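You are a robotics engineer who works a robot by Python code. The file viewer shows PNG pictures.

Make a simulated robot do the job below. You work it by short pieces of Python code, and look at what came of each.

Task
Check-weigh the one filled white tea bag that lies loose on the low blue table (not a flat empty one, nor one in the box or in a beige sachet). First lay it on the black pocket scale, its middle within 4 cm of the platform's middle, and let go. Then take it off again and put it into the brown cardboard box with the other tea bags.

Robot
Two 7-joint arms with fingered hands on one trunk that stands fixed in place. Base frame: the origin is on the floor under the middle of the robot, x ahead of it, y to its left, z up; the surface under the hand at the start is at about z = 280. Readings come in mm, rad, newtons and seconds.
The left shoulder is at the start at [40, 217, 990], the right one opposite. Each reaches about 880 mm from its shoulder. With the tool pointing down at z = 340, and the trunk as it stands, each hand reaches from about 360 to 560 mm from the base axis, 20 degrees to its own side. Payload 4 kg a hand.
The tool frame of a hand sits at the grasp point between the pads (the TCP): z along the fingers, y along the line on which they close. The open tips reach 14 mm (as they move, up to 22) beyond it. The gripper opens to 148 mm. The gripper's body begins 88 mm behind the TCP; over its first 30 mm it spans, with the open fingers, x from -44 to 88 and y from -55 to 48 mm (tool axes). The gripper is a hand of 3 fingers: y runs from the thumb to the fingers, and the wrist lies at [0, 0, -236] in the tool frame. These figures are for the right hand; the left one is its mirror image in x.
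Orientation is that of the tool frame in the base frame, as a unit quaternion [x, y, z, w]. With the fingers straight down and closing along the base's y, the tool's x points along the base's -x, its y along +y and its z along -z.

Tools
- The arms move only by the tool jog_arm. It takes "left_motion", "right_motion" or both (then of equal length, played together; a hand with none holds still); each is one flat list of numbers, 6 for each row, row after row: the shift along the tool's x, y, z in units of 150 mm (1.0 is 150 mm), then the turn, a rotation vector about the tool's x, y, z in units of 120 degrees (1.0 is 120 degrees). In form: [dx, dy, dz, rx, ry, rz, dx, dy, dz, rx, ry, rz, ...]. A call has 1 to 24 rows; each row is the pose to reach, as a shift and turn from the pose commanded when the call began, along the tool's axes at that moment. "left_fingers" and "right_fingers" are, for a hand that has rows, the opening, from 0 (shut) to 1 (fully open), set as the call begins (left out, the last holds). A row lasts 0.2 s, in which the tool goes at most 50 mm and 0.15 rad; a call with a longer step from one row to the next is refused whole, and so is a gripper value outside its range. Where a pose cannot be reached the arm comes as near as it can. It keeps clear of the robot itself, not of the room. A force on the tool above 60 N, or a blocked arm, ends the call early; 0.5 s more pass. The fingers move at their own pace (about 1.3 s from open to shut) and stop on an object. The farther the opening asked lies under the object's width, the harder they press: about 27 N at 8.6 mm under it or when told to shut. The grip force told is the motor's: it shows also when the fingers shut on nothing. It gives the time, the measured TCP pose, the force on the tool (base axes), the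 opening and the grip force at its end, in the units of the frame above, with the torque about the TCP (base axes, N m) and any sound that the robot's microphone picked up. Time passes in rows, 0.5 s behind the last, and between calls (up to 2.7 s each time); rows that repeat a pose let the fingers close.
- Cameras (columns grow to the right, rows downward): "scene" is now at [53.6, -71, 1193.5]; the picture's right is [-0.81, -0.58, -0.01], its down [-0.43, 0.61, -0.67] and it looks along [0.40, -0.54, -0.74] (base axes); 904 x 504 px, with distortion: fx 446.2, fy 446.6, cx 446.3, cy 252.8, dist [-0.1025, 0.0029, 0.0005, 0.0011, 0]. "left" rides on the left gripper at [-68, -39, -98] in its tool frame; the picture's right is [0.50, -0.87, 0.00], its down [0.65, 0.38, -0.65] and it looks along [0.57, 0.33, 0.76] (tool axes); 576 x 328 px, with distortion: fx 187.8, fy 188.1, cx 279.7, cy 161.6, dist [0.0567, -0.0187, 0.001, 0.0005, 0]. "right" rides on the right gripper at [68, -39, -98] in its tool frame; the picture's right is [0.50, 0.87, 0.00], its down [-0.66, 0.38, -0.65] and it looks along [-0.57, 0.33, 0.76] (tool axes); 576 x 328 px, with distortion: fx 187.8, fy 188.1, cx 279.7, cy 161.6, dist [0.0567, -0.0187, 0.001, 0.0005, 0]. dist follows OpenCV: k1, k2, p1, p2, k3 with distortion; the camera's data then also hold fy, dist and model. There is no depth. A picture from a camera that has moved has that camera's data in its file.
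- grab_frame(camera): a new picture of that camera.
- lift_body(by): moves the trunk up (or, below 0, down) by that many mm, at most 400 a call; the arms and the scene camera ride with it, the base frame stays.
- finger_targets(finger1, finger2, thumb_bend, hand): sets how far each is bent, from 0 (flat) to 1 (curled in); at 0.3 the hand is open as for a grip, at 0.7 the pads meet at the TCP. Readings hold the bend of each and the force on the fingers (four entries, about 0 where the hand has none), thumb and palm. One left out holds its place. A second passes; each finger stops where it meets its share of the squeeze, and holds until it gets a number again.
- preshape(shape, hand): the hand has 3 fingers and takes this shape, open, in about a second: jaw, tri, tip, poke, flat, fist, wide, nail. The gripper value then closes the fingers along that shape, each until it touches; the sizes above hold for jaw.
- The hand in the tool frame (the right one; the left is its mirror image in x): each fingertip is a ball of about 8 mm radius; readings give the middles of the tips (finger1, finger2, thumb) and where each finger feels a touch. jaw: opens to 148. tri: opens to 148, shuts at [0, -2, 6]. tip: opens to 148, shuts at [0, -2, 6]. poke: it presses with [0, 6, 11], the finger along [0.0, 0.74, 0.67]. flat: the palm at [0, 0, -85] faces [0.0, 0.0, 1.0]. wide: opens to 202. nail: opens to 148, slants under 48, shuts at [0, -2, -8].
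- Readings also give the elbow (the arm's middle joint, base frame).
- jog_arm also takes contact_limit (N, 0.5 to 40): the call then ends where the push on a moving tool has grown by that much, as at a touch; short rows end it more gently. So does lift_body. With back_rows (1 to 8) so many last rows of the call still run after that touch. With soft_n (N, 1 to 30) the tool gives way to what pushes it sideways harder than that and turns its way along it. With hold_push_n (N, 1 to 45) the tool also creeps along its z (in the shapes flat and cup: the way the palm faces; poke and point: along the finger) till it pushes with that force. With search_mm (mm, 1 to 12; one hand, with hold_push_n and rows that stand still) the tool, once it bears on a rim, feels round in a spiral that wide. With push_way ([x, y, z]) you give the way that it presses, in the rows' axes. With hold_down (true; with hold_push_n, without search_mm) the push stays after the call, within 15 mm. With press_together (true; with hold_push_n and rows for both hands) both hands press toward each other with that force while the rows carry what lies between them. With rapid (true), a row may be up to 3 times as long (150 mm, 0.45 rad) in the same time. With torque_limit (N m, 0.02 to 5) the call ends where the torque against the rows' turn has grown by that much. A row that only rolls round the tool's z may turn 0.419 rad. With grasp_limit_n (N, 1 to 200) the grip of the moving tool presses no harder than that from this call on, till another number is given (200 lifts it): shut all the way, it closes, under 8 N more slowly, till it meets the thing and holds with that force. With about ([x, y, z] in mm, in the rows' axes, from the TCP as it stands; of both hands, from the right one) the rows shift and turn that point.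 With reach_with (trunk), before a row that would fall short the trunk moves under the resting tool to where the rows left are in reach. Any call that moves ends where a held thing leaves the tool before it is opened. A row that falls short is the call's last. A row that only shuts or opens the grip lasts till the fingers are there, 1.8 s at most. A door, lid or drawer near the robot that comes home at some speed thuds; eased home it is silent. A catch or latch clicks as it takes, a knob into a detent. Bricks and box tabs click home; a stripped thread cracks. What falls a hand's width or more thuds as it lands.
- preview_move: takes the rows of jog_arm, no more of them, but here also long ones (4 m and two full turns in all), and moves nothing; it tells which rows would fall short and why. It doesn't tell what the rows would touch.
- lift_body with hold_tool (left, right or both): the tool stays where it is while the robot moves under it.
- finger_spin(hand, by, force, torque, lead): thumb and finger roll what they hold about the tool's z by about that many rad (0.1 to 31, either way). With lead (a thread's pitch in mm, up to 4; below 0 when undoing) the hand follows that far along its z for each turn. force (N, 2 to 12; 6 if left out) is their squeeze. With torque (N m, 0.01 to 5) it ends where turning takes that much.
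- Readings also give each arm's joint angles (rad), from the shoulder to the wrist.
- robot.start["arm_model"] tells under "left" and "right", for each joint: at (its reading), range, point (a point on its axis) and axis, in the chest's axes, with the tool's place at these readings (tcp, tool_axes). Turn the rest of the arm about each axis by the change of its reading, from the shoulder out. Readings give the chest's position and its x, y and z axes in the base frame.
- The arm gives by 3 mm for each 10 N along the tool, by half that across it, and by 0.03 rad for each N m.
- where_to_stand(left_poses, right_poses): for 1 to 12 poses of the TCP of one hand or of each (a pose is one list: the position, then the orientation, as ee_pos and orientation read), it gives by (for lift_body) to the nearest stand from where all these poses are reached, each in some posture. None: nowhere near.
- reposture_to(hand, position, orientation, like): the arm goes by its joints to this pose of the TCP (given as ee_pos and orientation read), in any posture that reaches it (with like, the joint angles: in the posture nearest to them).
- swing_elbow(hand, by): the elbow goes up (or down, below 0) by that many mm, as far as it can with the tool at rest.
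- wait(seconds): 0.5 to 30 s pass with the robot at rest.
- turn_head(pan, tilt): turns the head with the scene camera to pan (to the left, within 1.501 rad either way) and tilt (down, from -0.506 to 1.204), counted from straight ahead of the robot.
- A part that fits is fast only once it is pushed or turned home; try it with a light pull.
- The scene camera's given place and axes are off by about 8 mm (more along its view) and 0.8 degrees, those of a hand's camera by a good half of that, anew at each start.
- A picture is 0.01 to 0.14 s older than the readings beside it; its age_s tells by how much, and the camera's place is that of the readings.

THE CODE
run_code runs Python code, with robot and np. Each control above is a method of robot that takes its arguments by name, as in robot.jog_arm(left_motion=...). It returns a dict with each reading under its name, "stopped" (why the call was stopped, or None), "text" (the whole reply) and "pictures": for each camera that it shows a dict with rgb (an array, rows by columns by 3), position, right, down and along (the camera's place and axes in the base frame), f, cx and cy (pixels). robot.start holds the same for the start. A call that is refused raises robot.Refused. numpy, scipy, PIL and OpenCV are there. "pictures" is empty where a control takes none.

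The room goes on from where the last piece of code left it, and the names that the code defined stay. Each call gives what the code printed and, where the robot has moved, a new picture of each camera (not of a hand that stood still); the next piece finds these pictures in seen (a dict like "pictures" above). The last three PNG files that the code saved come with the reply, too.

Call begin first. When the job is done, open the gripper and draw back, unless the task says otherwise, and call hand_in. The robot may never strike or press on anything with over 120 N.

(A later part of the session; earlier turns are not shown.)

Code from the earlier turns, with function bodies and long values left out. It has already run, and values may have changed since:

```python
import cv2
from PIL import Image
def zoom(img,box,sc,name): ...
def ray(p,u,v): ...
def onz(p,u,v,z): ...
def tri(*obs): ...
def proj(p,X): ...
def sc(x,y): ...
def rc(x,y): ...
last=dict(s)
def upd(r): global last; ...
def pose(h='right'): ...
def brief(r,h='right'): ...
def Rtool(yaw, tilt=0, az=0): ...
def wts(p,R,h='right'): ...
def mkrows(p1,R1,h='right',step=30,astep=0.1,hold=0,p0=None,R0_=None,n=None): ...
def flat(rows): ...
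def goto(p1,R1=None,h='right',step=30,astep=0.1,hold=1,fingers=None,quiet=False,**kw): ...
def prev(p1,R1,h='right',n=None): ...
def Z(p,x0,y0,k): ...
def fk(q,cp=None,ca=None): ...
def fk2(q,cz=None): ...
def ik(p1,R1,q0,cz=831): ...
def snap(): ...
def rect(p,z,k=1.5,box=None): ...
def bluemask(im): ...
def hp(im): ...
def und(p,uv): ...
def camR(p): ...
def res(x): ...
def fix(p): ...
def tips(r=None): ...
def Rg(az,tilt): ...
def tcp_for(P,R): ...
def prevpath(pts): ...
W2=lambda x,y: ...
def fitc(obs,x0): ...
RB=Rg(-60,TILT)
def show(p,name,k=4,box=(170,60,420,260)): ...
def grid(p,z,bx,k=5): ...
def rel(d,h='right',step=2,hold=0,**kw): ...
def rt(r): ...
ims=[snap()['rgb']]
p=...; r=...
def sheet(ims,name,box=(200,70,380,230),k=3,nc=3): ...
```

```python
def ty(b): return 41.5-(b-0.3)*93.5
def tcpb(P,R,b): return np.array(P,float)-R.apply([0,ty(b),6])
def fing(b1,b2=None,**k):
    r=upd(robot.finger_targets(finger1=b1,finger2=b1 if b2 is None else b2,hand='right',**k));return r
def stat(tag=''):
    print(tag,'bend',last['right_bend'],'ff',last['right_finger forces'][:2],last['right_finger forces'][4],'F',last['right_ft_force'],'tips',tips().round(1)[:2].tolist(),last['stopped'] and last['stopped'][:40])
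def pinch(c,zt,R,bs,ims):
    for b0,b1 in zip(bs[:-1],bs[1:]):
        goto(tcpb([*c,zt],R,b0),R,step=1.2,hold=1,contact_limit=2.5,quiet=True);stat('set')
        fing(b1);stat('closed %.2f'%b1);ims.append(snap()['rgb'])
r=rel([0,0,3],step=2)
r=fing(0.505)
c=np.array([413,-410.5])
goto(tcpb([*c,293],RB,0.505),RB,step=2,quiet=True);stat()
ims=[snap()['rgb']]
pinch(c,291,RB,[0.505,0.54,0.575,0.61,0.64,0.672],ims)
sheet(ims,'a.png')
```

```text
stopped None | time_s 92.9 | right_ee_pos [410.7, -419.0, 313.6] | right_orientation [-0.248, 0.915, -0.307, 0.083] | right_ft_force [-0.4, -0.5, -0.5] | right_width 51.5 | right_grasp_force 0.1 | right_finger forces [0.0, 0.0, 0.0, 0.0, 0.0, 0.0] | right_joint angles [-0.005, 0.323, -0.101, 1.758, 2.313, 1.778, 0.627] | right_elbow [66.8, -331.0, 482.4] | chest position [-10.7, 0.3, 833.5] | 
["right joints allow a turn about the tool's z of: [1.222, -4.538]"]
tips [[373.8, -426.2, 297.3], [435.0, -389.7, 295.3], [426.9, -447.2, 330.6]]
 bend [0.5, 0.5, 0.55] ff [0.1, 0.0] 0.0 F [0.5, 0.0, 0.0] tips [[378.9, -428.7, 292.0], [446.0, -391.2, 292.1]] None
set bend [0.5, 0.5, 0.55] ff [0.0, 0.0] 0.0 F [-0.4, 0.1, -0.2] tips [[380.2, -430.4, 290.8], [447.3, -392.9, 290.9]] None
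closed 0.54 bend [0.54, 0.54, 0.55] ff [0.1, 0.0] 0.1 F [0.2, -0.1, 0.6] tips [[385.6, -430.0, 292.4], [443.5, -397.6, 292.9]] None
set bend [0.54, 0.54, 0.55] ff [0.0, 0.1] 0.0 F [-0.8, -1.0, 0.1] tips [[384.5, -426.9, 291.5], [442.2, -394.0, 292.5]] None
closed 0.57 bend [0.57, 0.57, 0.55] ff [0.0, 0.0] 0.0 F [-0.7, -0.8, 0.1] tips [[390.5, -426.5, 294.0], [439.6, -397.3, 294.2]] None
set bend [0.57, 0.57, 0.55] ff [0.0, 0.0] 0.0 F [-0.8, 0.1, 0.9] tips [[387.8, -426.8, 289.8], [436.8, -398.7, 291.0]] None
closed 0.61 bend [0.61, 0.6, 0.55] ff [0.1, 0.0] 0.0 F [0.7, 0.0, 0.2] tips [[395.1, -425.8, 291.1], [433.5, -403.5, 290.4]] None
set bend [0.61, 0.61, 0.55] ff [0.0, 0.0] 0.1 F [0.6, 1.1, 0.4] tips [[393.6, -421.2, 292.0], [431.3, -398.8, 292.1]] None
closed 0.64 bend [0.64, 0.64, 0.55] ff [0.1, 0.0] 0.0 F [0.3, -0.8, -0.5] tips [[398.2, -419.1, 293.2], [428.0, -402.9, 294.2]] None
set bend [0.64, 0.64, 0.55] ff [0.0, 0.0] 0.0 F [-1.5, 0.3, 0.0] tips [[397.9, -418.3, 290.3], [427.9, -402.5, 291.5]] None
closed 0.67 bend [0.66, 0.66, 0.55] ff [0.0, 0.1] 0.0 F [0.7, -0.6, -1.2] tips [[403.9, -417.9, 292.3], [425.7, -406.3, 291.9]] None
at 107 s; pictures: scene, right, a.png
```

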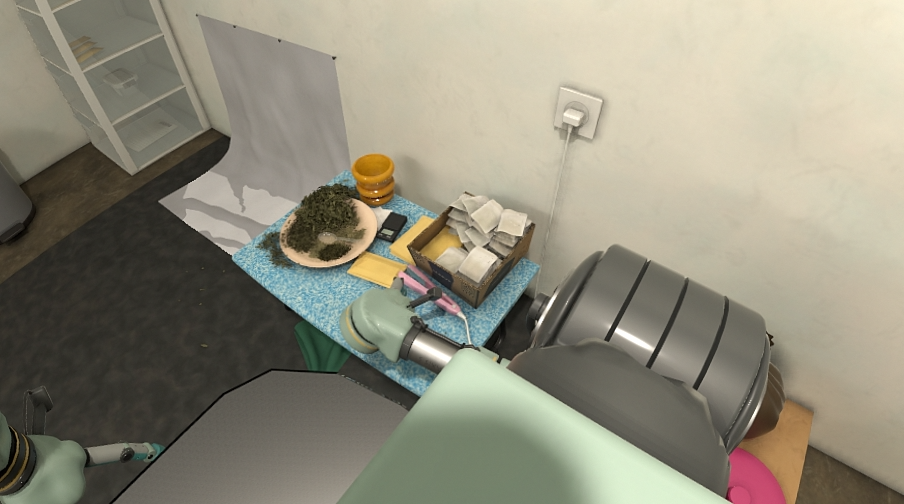

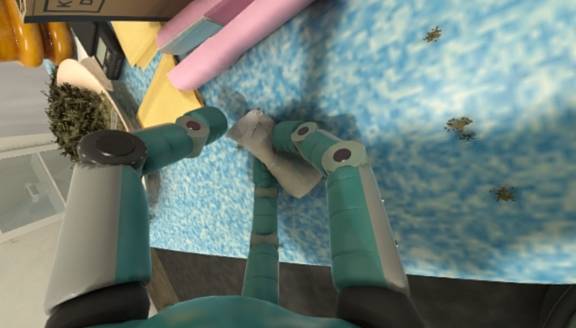

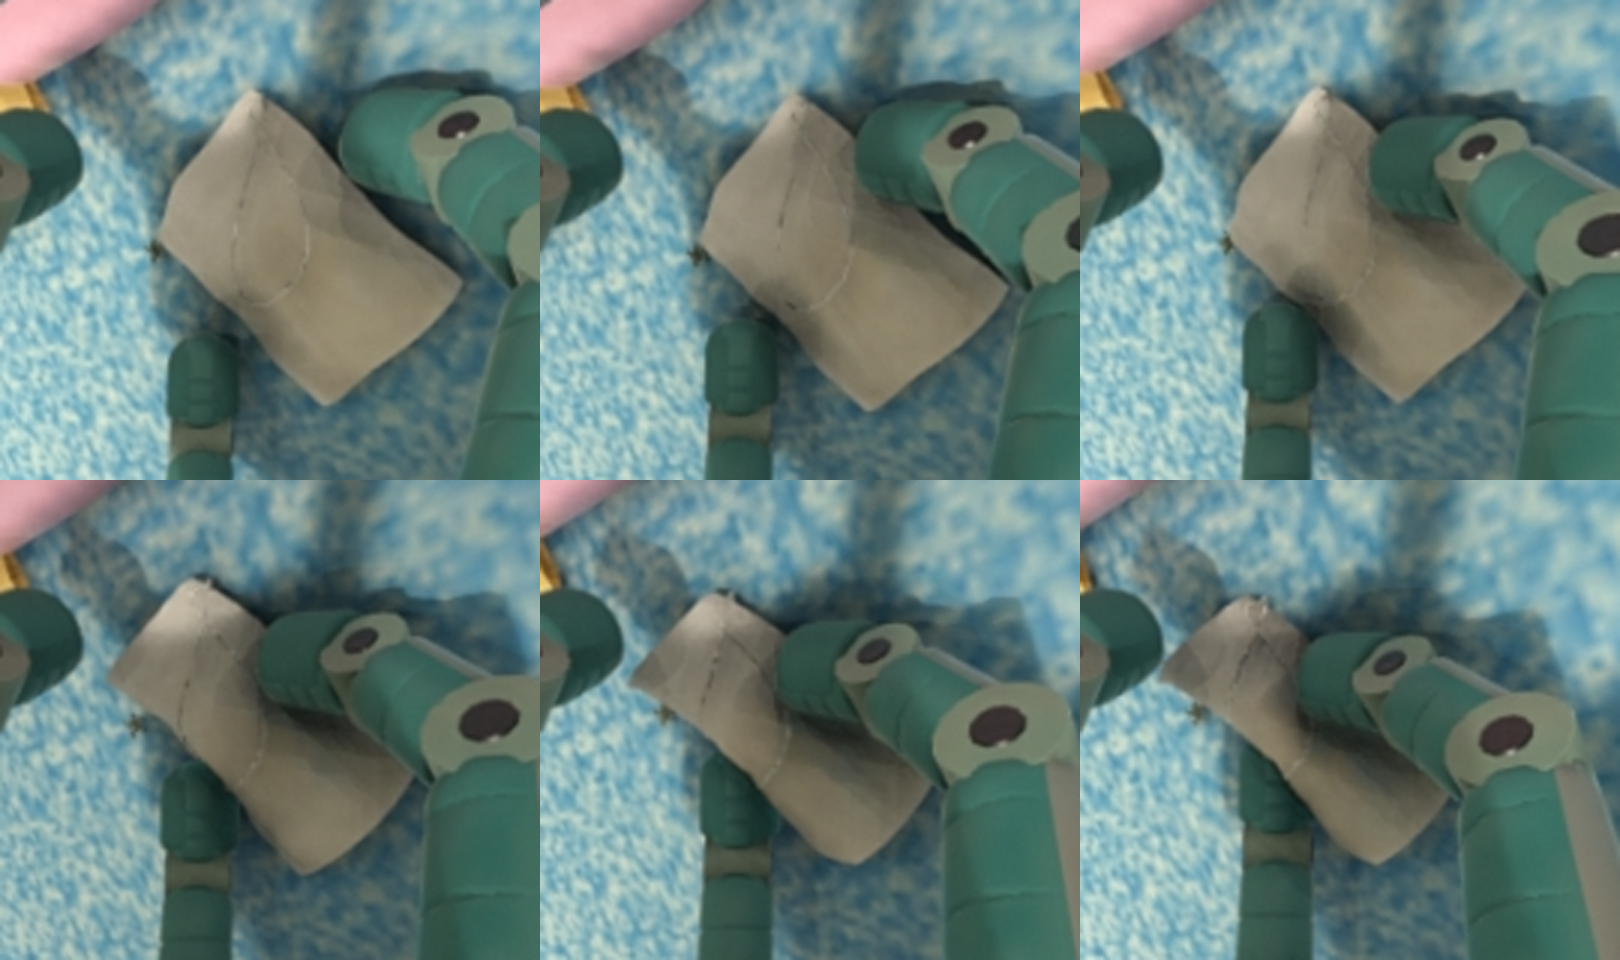

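```python
r=fing(0.675);stat()
r=rel([0,0,30],step=4)
r=goto(tcpb([425,-410,430],RB,0.67),RB,step=12,quiet=True);stat()
RS=Rg(-38,37);TGT=np.array([588,-620.])
print(prevpath([(tcpb([540,-510,440],RS,.67),RS),(tcpb([*TGT,400],RS,.67),RS),(tcpb([*TGT,340],RS,.67),RS),(tcpb([*TGT,303],RS,.67),RS),(tcpb([*(TGT+[8,-8]),300],RS,.5),RS)]))
```

```text
bend [0.66, 0.66, 0.55] ff [0.0, 0.0] 0.0 F [-0.2, -0.4, -0.1] tips [[402.8, -419.1, 292.3], [424.7, -407.0, 292.2]] None
stopped None | time_s 109.8 | right_ee_pos [415.8, -415.4, 330.9] | right_orientation [-0.244, 0.917, -0.304, 0.082] | right_ft_force [0.1, 0.4, 0.1] | right_width 29.4 | right_grasp_force 0.0 | right_finger forces [0.0, 0.1, 0.0, 0.0, 0.1, 0.1] | right_joint angles [0.019, 0.337, -0.115, 1.808, 2.285, 1.881, 0.578] | right_elbow [78.9, -332.8, 487.0] | chest position [-10.7, 0.2, 833.2] | 
["right joints allow a turn about the tool's z of: [1.222, -4.538]"]
tips [[403.1, -420.1, 321.8], [425.0, -408.0, 321.7], [431.3, -442.5, 347.1]]
 bend [0.66, 0.66, 0.55] ff [0.0, 0.1] 0.0 F [-0.8, -0.4, 0.6] tips [[415.2, -415.5, 431.8], [436.0, -403.5, 431.2]] None
right hand would fall short: row 5 (row 5: the arm is stretched; short by 7.0 mm and 0.0 rad; no clear posture reaches the last pose from here; with reach_with the robot looks for a place from which the rows are in reach)
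right fingertips at the last pose, as now bent (base frame): [[598.0, -644.0, 310.0], [613.0, -625.0, 310.0], [632.0, -655.0, 335.0]]
at 112 s; pictures: scene, right
```

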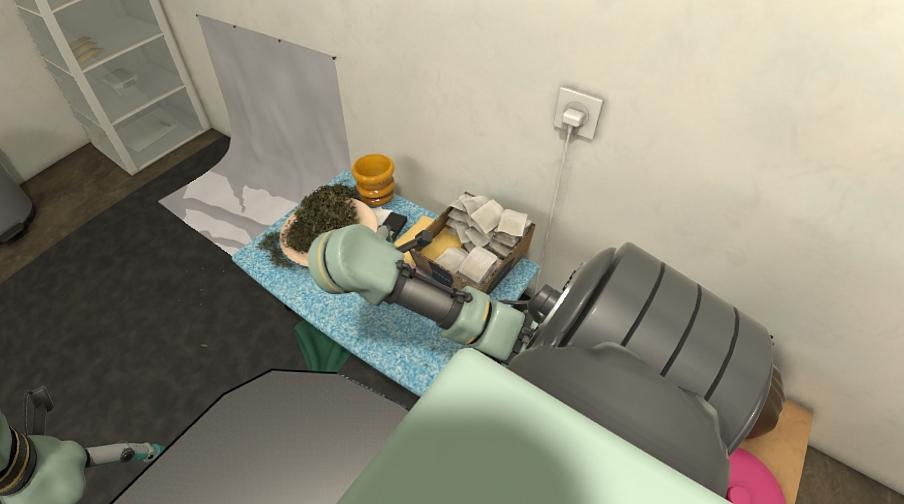

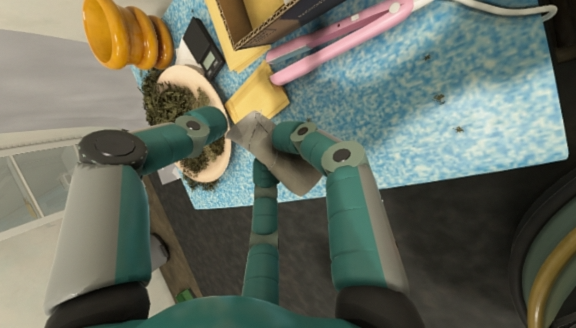

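```python
RS=Rg(-43,40)
print(prevpath([(tcpb([540,-510,440],RS,.67),RS),(tcpb([*TGT,400],RS,.67),RS),(tcpb([*TGT,340],RS,.67),RS),(tcpb([*TGT,303],RS,.67),RS),(tcpb([*(TGT+[4,-4]),302],RS,.5),RS)]))
r=goto(tcpb([540,-510,440],RS,.67),RS,step=12,astep=0.05,quiet=True);stat()
r=goto(tcpb([*TGT,385],RS,.67),RS,step=10,quiet=True);stat();brief(r)
p=snap();show(p,'a.png',4,(150,30,450,260))
```

```text
every row is in reach
right fingertips at the last pose, as now bent (base frame): [[592.0, -640.0, 312.0], [609.0, -622.0, 312.0], [624.0, -653.0, 339.0]]
 bend [0.66, 0.66, 0.55] ff [0.0, 0.0] 0.1 F [0.4, -0.5, 0.5] tips [[531.0, -518.8, 439.6], [547.4, -501.3, 439.1]] None
 bend [0.66, 0.66, 0.55] ff [0.1, 0.0] 0.0 F [0.0, 0.7, 0.3] tips [[580.1, -626.5, 385.4], [596.4, -609.0, 384.9]] None
stopped None | time_s 119.5 | right_ee_pos [589.4, -618.4, 394.2] | right_orientation [-0.375, 0.861, -0.315, 0.138] | right_ft_force [0.0, 0.7, 0.3] | right_width 29.4 | right_grasp_force 0.0 | right_finger forces [0.1, 0.0, 0.1, 0.1, 0.0, 0.0] | right_joint angles [0.611, 0.356, 0.503, 0.977, 2.686, 1.159, -0.15] | right_elbow [254.9, -356.4, 570.8] | chest position [-9.7, 0.0, 831.7] | 
["right joints allow a turn about the tool's z of: [4.712, -2.967]"]
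at 120 s; pictures: scene, right, a.png
```

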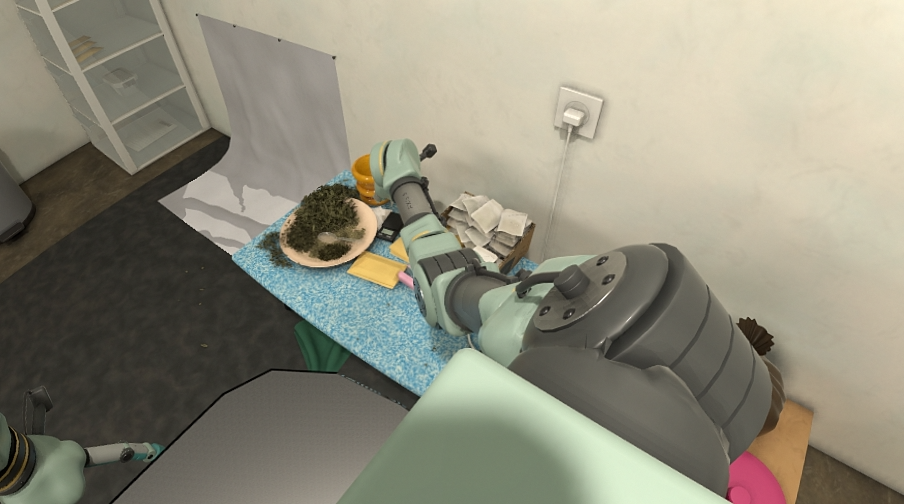

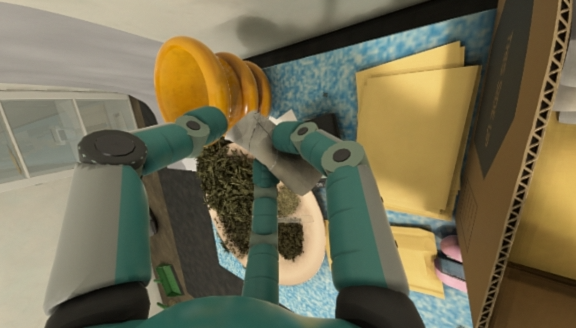

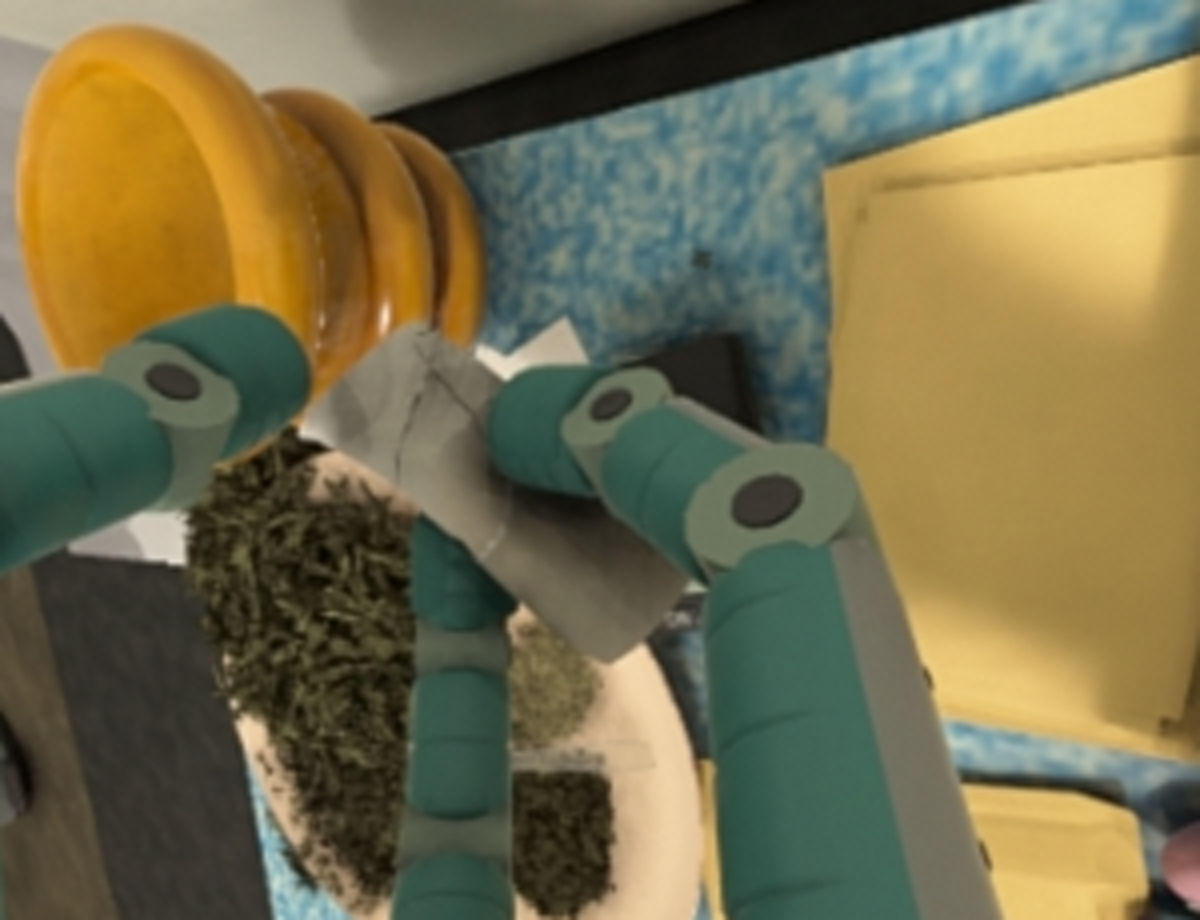

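```python
PLAT=np.array([[609,-580,295.],[620,-629,295],[578,-638,295],[567,-588,295]])
def over(p,name,k=4,box=(150,30,450,260),extra=None):
    x0,y0,x1,y1=box;im=cv2.resize(p['rgb'][y0:y1,x0:x1],None,fx=k,fy=k,interpolation=cv2.INTER_CUBIC)
    for P in [PLAT]+(extra or []):
        uv=(proj(fix(p),P)-[x0,y0]+.5)*k-.5
        cv2.polylines(im,[uv.round().astype(np.int32)],True,(255,0,0),1)
    Image.fromarray(im).save(name)
r=goto(tcpb([*TGT,330],RS,.67),RS,step=5,contact_limit=3);stat()
p=snap();over(p,'a.png')
```

```text
stopped None | time_s 122.5 | right_ee_pos [589.8, -621.5, 340.2] | right_orientation [-0.374, 0.861, -0.314, 0.139] | right_ft_force [0.4, -0.4, 1.0] | right_width 29.4 | right_grasp_force 0.1 | right_finger forces [0.1, 0.1, 0.0, 0.0, 0.1, 0.1] | right_joint angles [0.661, 0.342, 0.618, 0.714, 2.684, 0.869, -0.103] | right_elbow [265.0, -355.8, 579.6] | chest position [-9.2, -0.2, 832.2] | 
["right joints allow a turn about the tool's z of: [4.363, -2.967]"]
 bend [0.66, 0.66, 0.55] ff [0.1, 0.1] 0.1 F [0.4, -0.4, 1.0] tips [[580.5, -629.6, 331.3], [596.9, -612.0, 330.9]] None
at 122 s; pictures: scene, right, a.png
```

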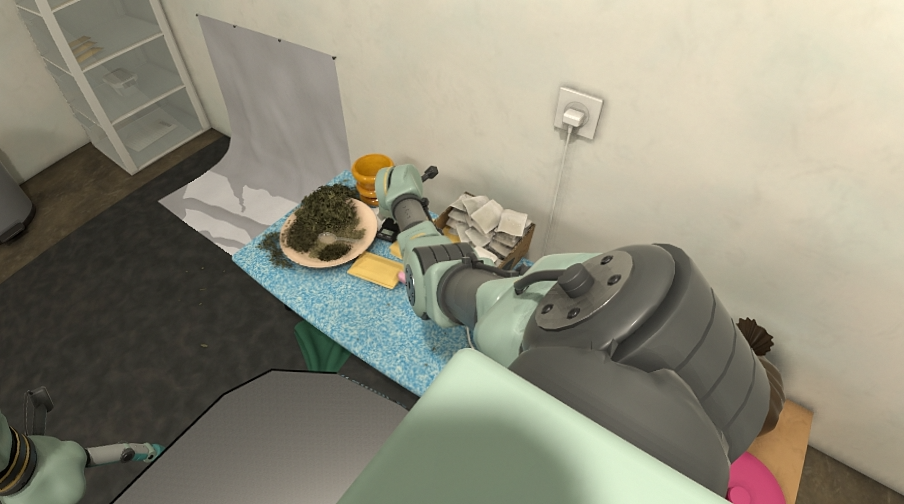

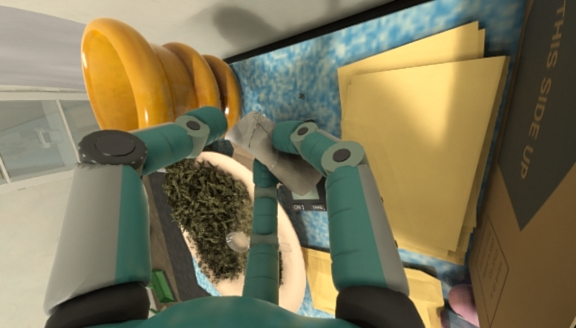

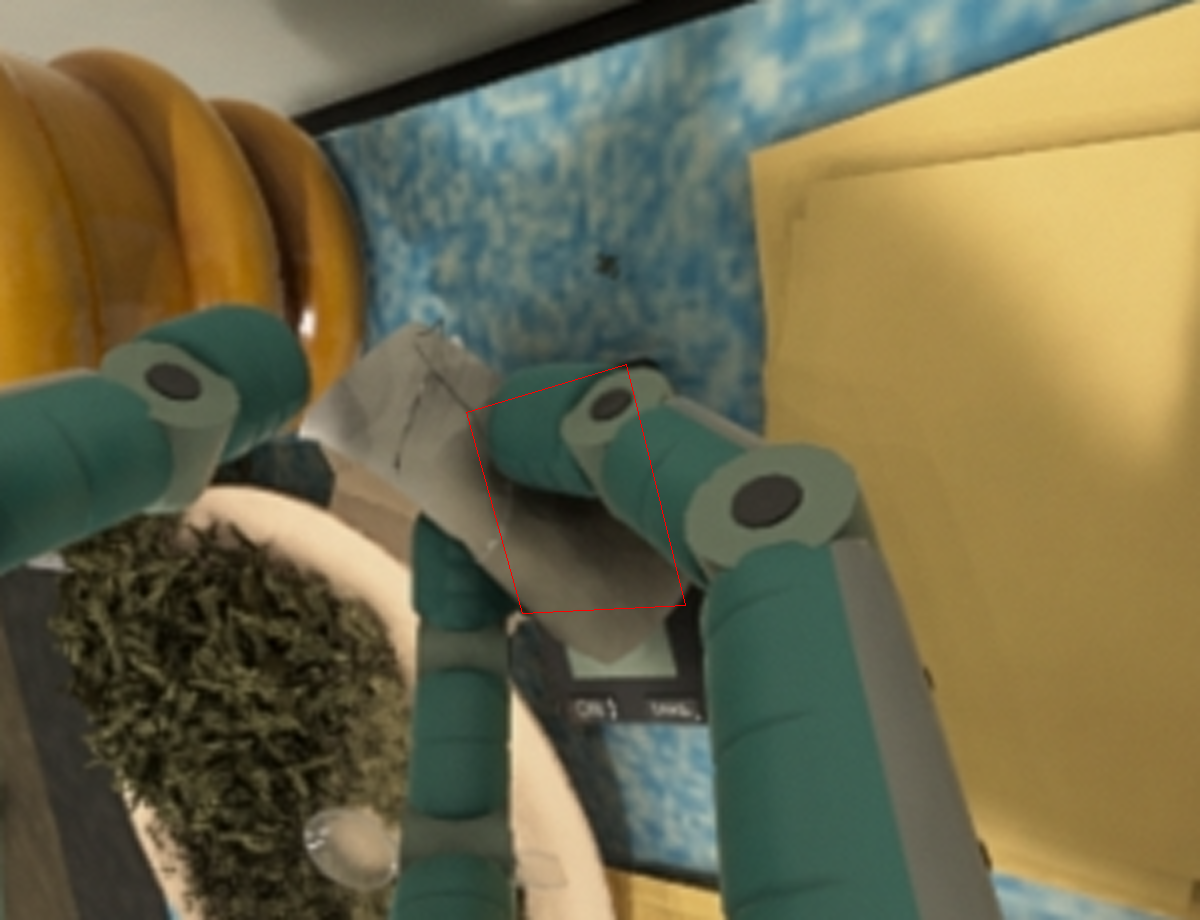

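```python
TGT=np.array([589,-618.])
r=goto(tcpb([*TGT,309.5],RS,.67),RS,step=2,contact_limit=2);stat()
ims=[snap()['rgb']]
if not r['stopped']:
  for b in [0.64,0.61,0.58,0.55,0.52]:
    goto(tcpb([*TGT,309.5],RS,b),RS,step=1.5,hold=1,contact_limit=2.5,quiet=True);stat('set')
    fing(b);stat('opened %.2f'%b);p=snap();ims.append(p['rgb'])
    if max(last['right_finger forces'])>1: break
sheet(ims,'b.png');over(p,'a.png')
```

```text
stopped None | time_s 125.1 | right_ee_pos [589.6, -621.2, 317.4] | right_orientation [-0.376, 0.861, -0.315, 0.135] | right_ft_force [-0.1, 0.5, 1.0] | right_width 29.7 | right_grasp_force 0.1 | right_finger forces [0.0, 0.1, 0.0, 0.0, 0.0, 0.0] | right_joint angles [0.705, 0.346, 0.691, 0.559, 2.635, 0.726, -0.063] | right_elbow [275.3, -356.0, 592.5] | chest position [-9.2, -0.2, 832.2] | 
["right joints allow a turn about the tool's z of: [4.189, -3.142]"]
 bend [0.66, 0.66, 0.55] ff [0.0, 0.1] 0.0 F [-0.1, 0.5, 1.0] tips [[580.2, -629.3, 308.6], [596.6, -611.8, 308.0]] None
set bend [0.66, 0.66, 0.55] ff [0.0, 0.1] 0.1 F [0.4, 0.1, 1.0] tips [[581.5, -628.1, 311.1], [597.8, -610.5, 310.6]] None
opened 0.64 bend [0.64, 0.64, 0.55] ff [0.1, 0.1] 0.0 F [-0.2, 0.1, 0.4] tips [[578.6, -629.4, 310.5], [600.7, -605.5, 309.2]] None
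set bend [0.64, 0.64, 0.55] ff [0.0, 0.0] 0.0 F [0.2, 0.5, 0.1] tips [[581.4, -632.5, 311.1], [603.3, -607.9, 311.1]] None
opened 0.61 bend [0.61, 0.61, 0.55] ff [0.0, 0.0] 0.1 F [-0.2, -0.2, -0.4] tips [[576.2, -633.8, 309.0], [604.7, -603.4, 309.3]] None
set bend [0.61, 0.61, 0.55] ff [0.0, 0.0] 0.1 F [0.0, -0.9, 0.5] tips [[575.2, -633.7, 312.4], [603.4, -603.2, 312.8]] None
opened 0.58 bend [0.57, 0.58, 0.55] ff [0.1, 0.0] 0.0 F [-0.2, 0.6, 0.0] tips [[568.3, -637.1, 310.0], [606.3, -597.3, 310.9]] None
set bend [0.57, 0.57, 0.55] ff [0.1, 0.0] 0.0 F [-0.8, 0.3, -0.9] tips [[571.7, -638.3, 310.7], [609.5, -597.8, 310.7]] None
opened 0.55 bend [0.55, 0.55, 0.55] ff [0.1, 0.1] 0.1 F [-0.5, 0.6, -0.6] tips [[569.0, -638.8, 309.3], [611.0, -594.7, 309.3]] None
set bend [0.55, 0.55, 0.55] ff [0.1, 0.1] 0.1 F [0.1, -0.6, -1.0] tips [[570.5, -642.9, 311.0], [612.4, -598.7, 311.9]] None
opened 0.52 bend [0.52, 0.52, 0.55] ff [0.0, 0.0] 0.0 F [0.8, 0.0, 0.2] tips [[565.2, -644.1, 308.8], [613.3, -593.9, 309.5]] None
at 136 s; pictures: scene, right, b.png, a.png
```

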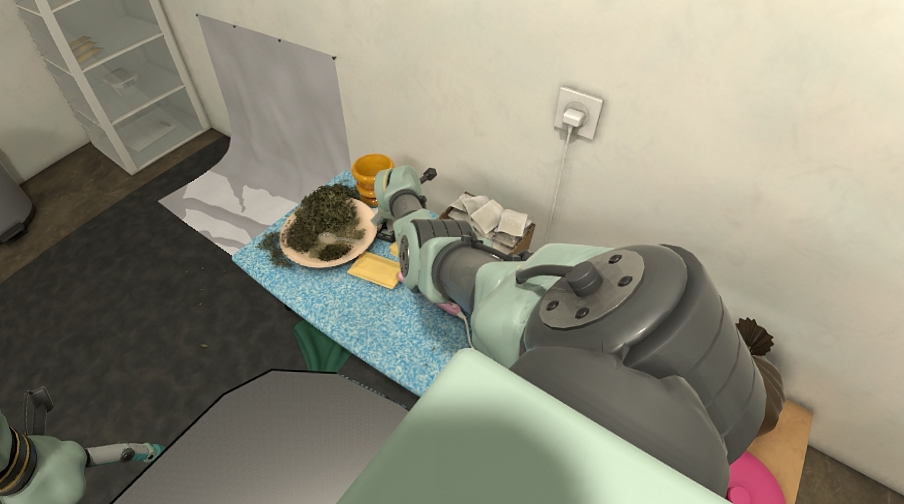

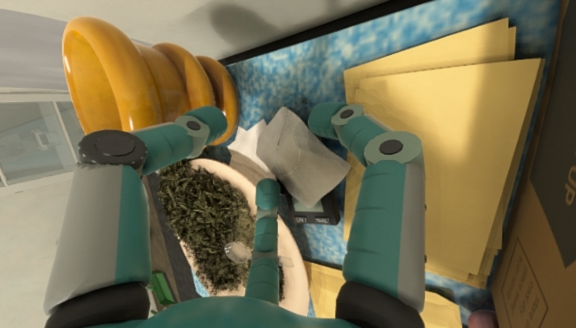

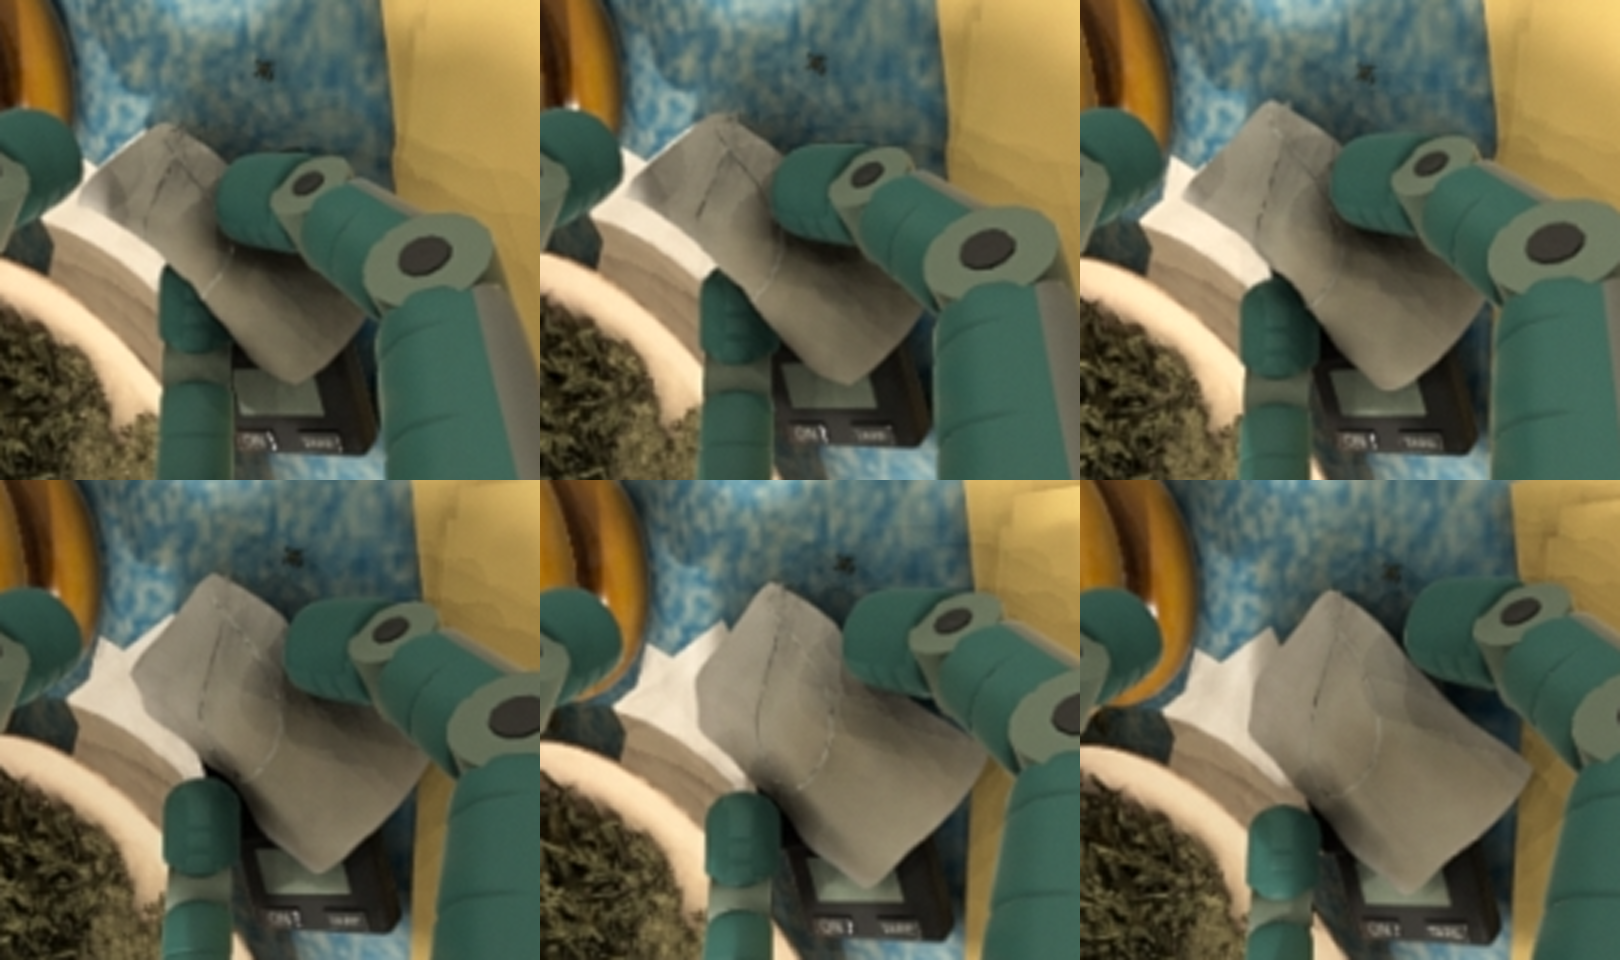

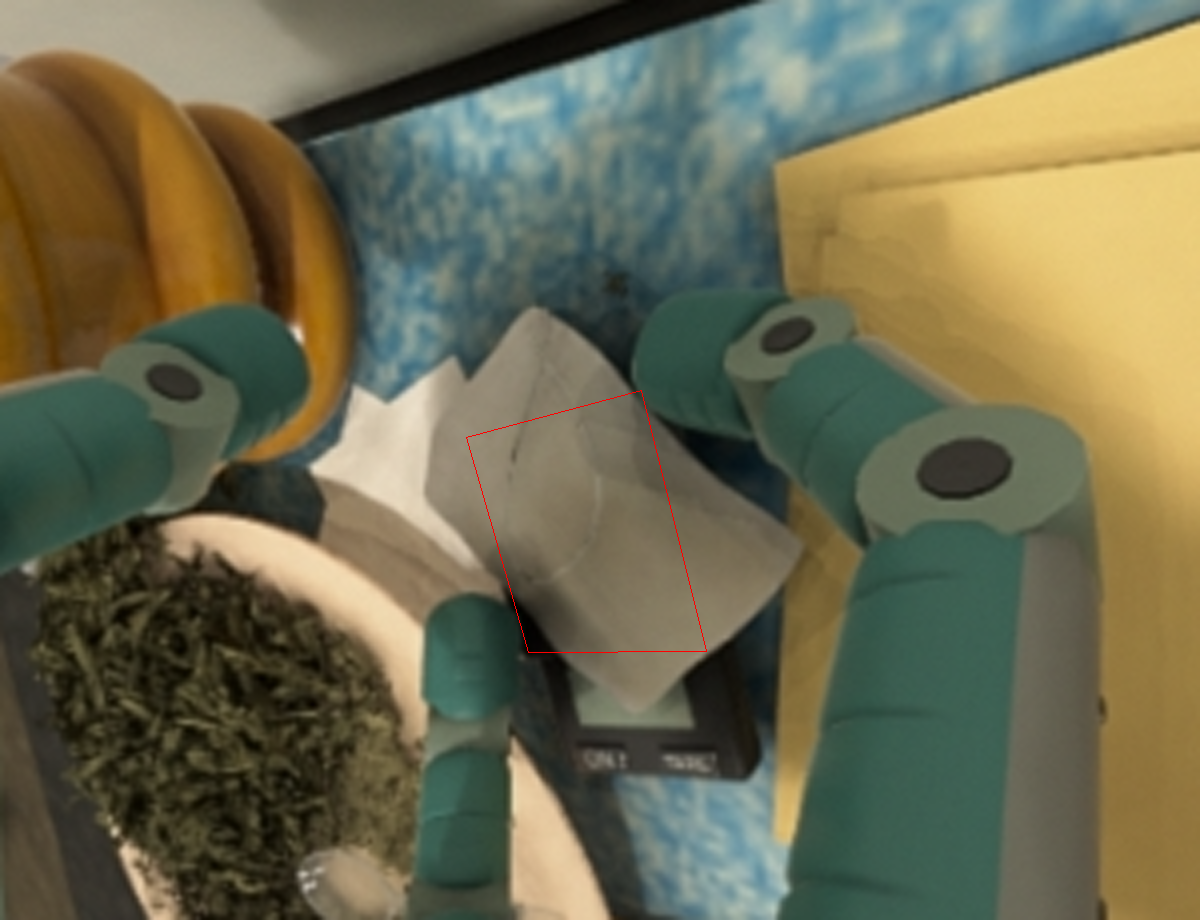

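```python
r=rel([0,0,25],step=3,contact_limit=3)
r=goto(tcpb([570,-595,410],RS,.52),RS,step=10,quiet=True);stat()
r=fing(0.35,thumb_bend=0.4)
r=upd(robot.wait(seconds=5));rt(r)
p=snap();over(p,'a.png')
def grid2(p,z,bx,k=6):
    im=grid(p,z,bx,k);uv=np.c_[(PLAT[:,0]-bx[0])*k,(bx[3]-PLAT[:,1])*k]
    cv2.polylines(im,[uv.round().astype(np.int32)],True,(0,255,0),1);return im
Image.fromarray(grid2(p,298,(530,660,-680,-550))).save('b.png')
pw=p
```

```text
stopped None | time_s 138.1 | right_ee_pos [596.9, -628.4, 353.4] | right_orientation [-0.375, 0.862, -0.313, 0.137] | right_ft_force [0.3, -1.3, -0.1] | right_width 51.7 | right_grasp_force 0.1 | right_finger forces [0.0, 0.1, 0.0, 0.0, 0.1, 0.1] | right_joint angles [0.728, 0.328, 0.728, 0.681, 2.601, 0.869, -0.171] | right_elbow [283.3, -353.7, 592.8] | chest position [-9.2, -0.2, 832.3] | 
["right joints allow a turn about the tool's z of: [4.189, -2.967]"]
tips [[563.7, -645.0, 335.1], [613.4, -595.2, 336.0], [619.3, -649.6, 371.0]]
 bend [0.52, 0.52, 0.55] ff [0.0, 0.0] 0.1 F [-0.2, -0.6, -0.1] tips [[547.3, -619.4, 410.7], [597.1, -569.6, 411.4]] None
time_s: 146.8
right_ee_pos: [580.6, -603.0, 429.0]
right_orientation: [-0.374, 0.862, -0.313, 0.135]
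right_ft_force: [-0.3, -0.6, 0.7]
right_mean force: [-0.13, -0.06, 0.04]
right_moment: [-0.03, 0.01, 0.01]
right_width: 101.4
right_grasp_force: 0.0
right_shape: fingers
right_bend: [0.35, 0.35, 0.39]
right_finger forces: [0.0, 0.1, 0.0, 0.1, 0.0, 0.0]
right_fingertips: [[63.2, 37.4, 5.9], [-63.6, 36.0, 6.2], [0.5, -62.6, 6.1]]
right_joint angles: [0.628, 0.239, 0.663, 1.187, 2.522, 1.335, -0.349]
right_elbow: [266.5, -322.0, 561.3]
at 147 s; pictures: scene, right, a.png, b.png
```

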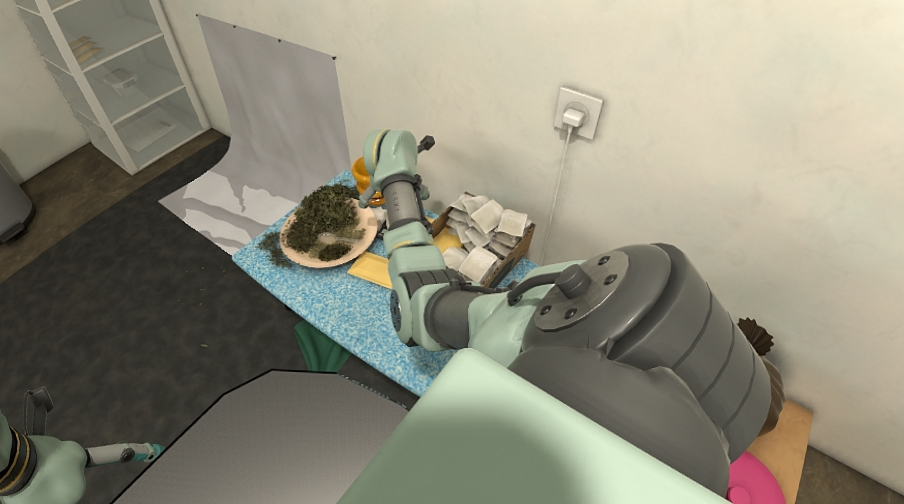

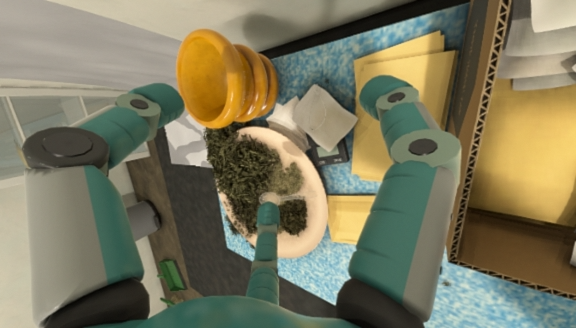

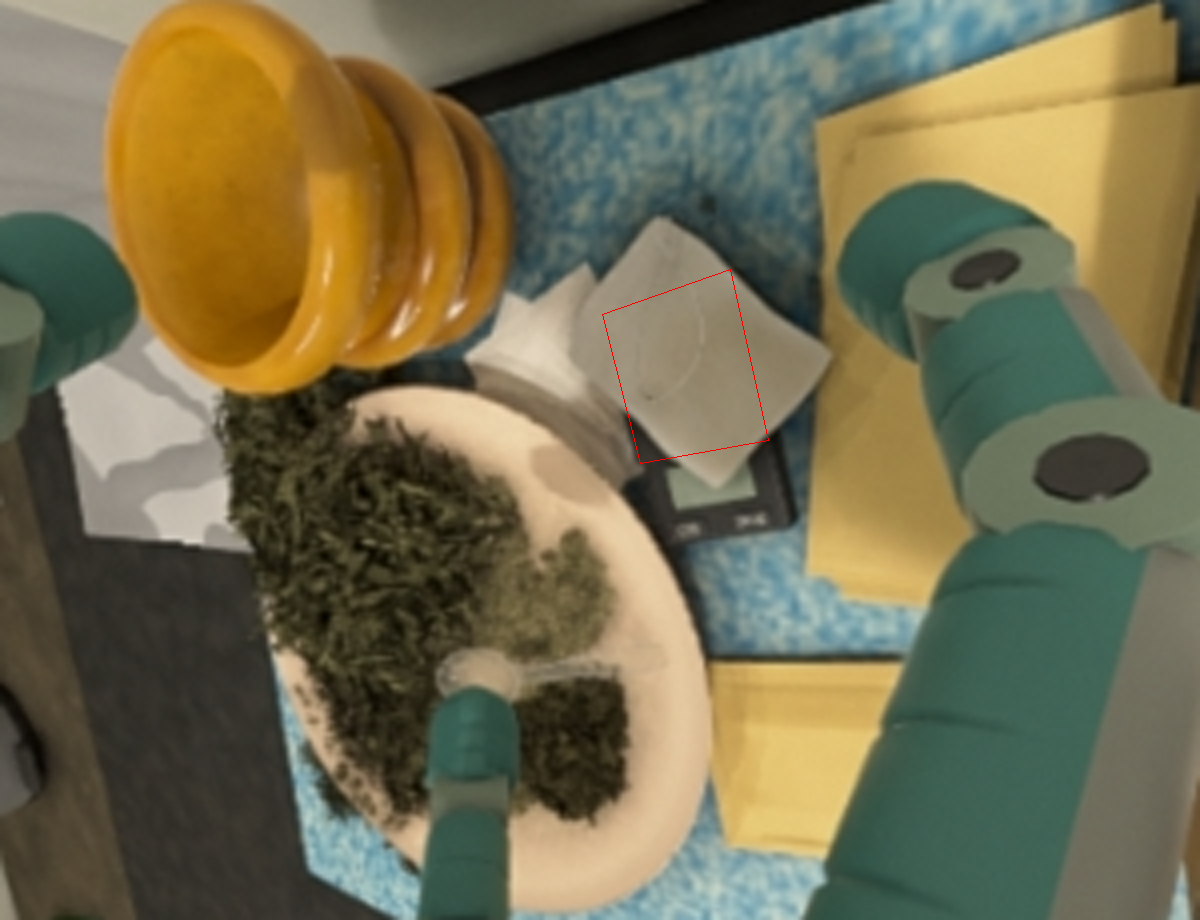

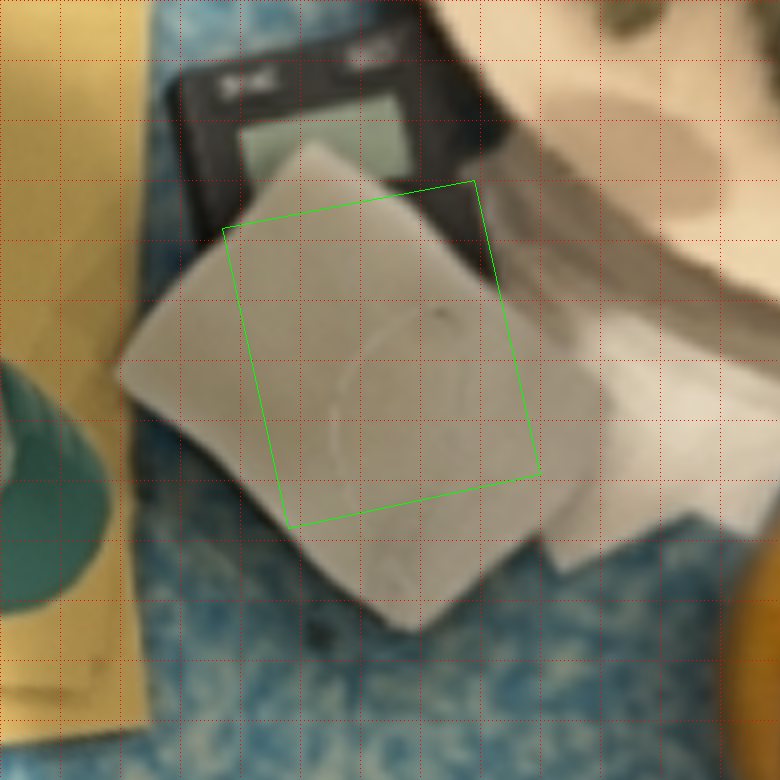

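```python
r=upd(robot.wait(seconds=2))
r=fing(0.52,thumb_bend=0.56);stat()
c=np.array([589.,-616.3])
r=goto(tcpb([*c,385],RS,.52),RS,step=10,quiet=True);stat()
r=goto(tcpb([*c,325],RS,.52),RS,step=5,contact_limit=3,quiet=True);stat()
p=snap();over(p,'a.png')
Image.fromarray(grid2(p,298,(530,660,-680,-550))).save('b.png')
```

```text
bend [0.45, 0.45, 0.54] ff [0.0, 0.1] 0.0 F [-0.6, 0.6, 0.1] tips [[537.4, -627.1, 405.8], [600.9, -558.1, 404.7]] None
 bend [0.52, 0.52, 0.56] ff [0.0, 0.0] 0.1 F [0.3, 0.5, 0.5] tips [[562.8, -640.9, 383.6], [611.5, -587.8, 383.2]] None
 bend [0.52, 0.52, 0.56] ff [0.0, 0.0] 0.0 F [-1.4, 0.9, -0.3] tips [[566.7, -642.8, 325.6], [614.6, -590.1, 325.3]] None
at 154 s; pictures: scene, right, a.png, b.png
```

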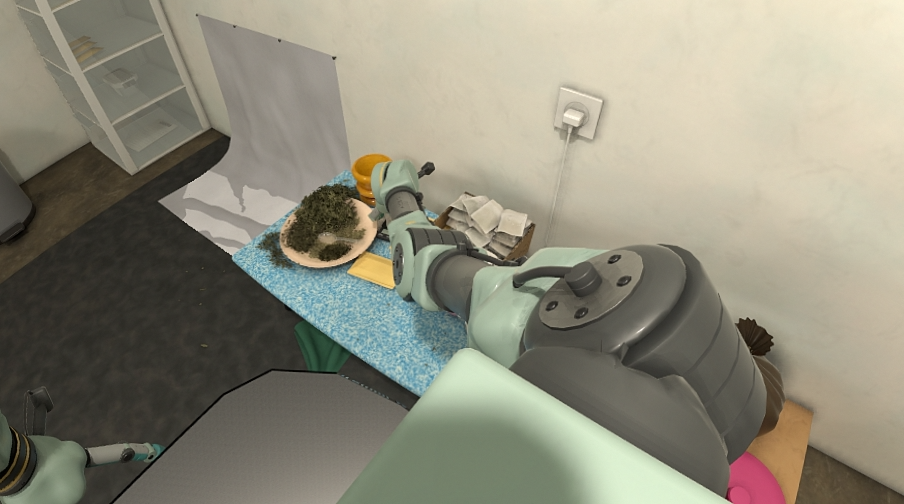

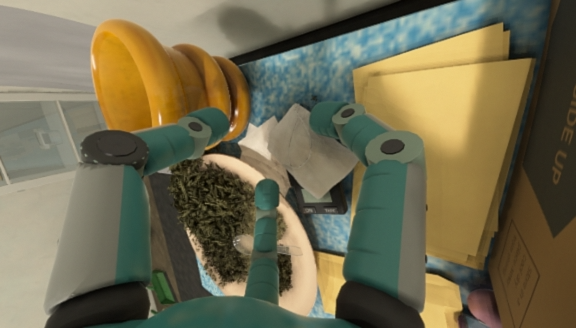

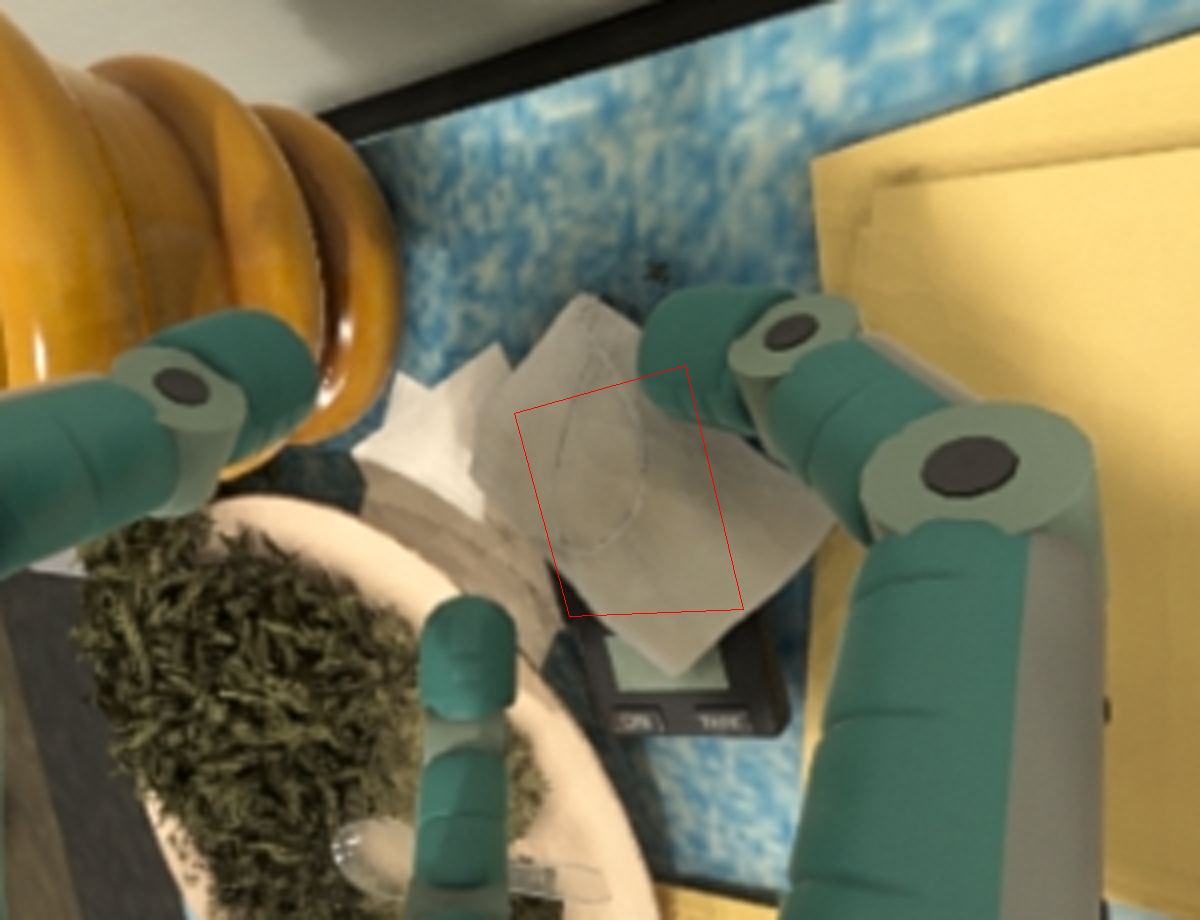

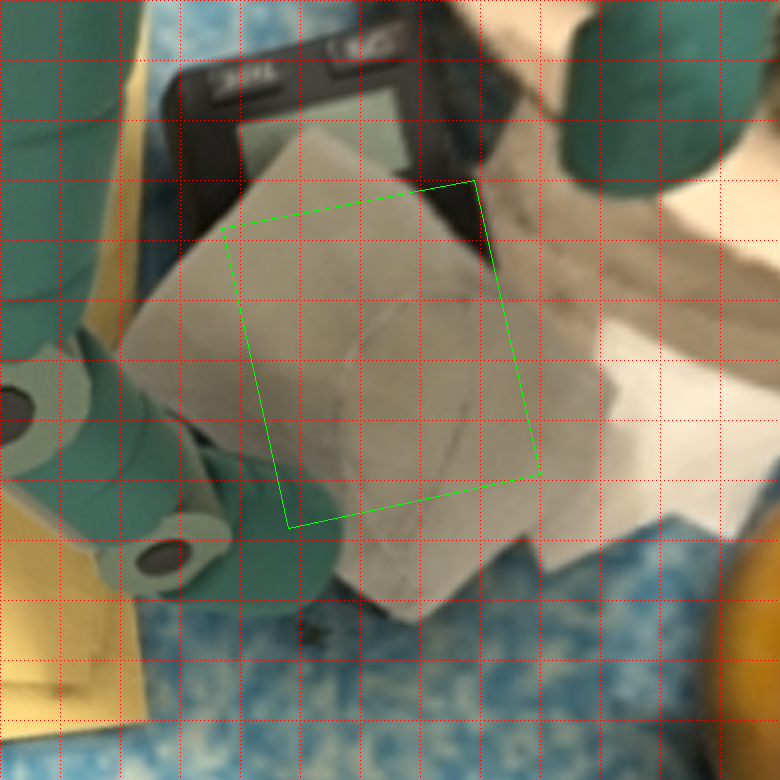

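```python
c=np.array([589.,-615.5])
r=goto(tcpb([*c,307.5],RS,.52),RS,step=1.2,contact_limit=2);stat();print(r.get('right_touch'))
p=snap();over(p,'a.png')
```

```text
stopped None | time_s 158.3 | right_ee_pos [597.9, -623.9, 324.2] | right_orientation [-0.374, 0.861, -0.316, 0.138] | right_ft_force [-0.4, 0.1, -0.3] | right_width 50.4 | right_grasp_force 0.1 | right_finger forces [0.0, 0.1, 0.1, 0.1, 0.1, 0.0] | right_joint angles [0.761, 0.354, 0.761, 0.485, 2.574, 0.681, -0.066] | right_elbow [285.6, -361.5, 601.5] | chest position [-9.2, -0.3, 832.3] | 
["right joints allow a turn about the tool's z of: [3.665, -3.142]"]
 bend [0.52, 0.52, 0.56] ff [0.0, 0.1] 0.1 F [-0.4, 0.1, -0.3] tips [[565.1, -641.4, 306.1], [613.0, -588.7, 305.6]] None
None
at 158 s; pictures: scene, right, a.png
```

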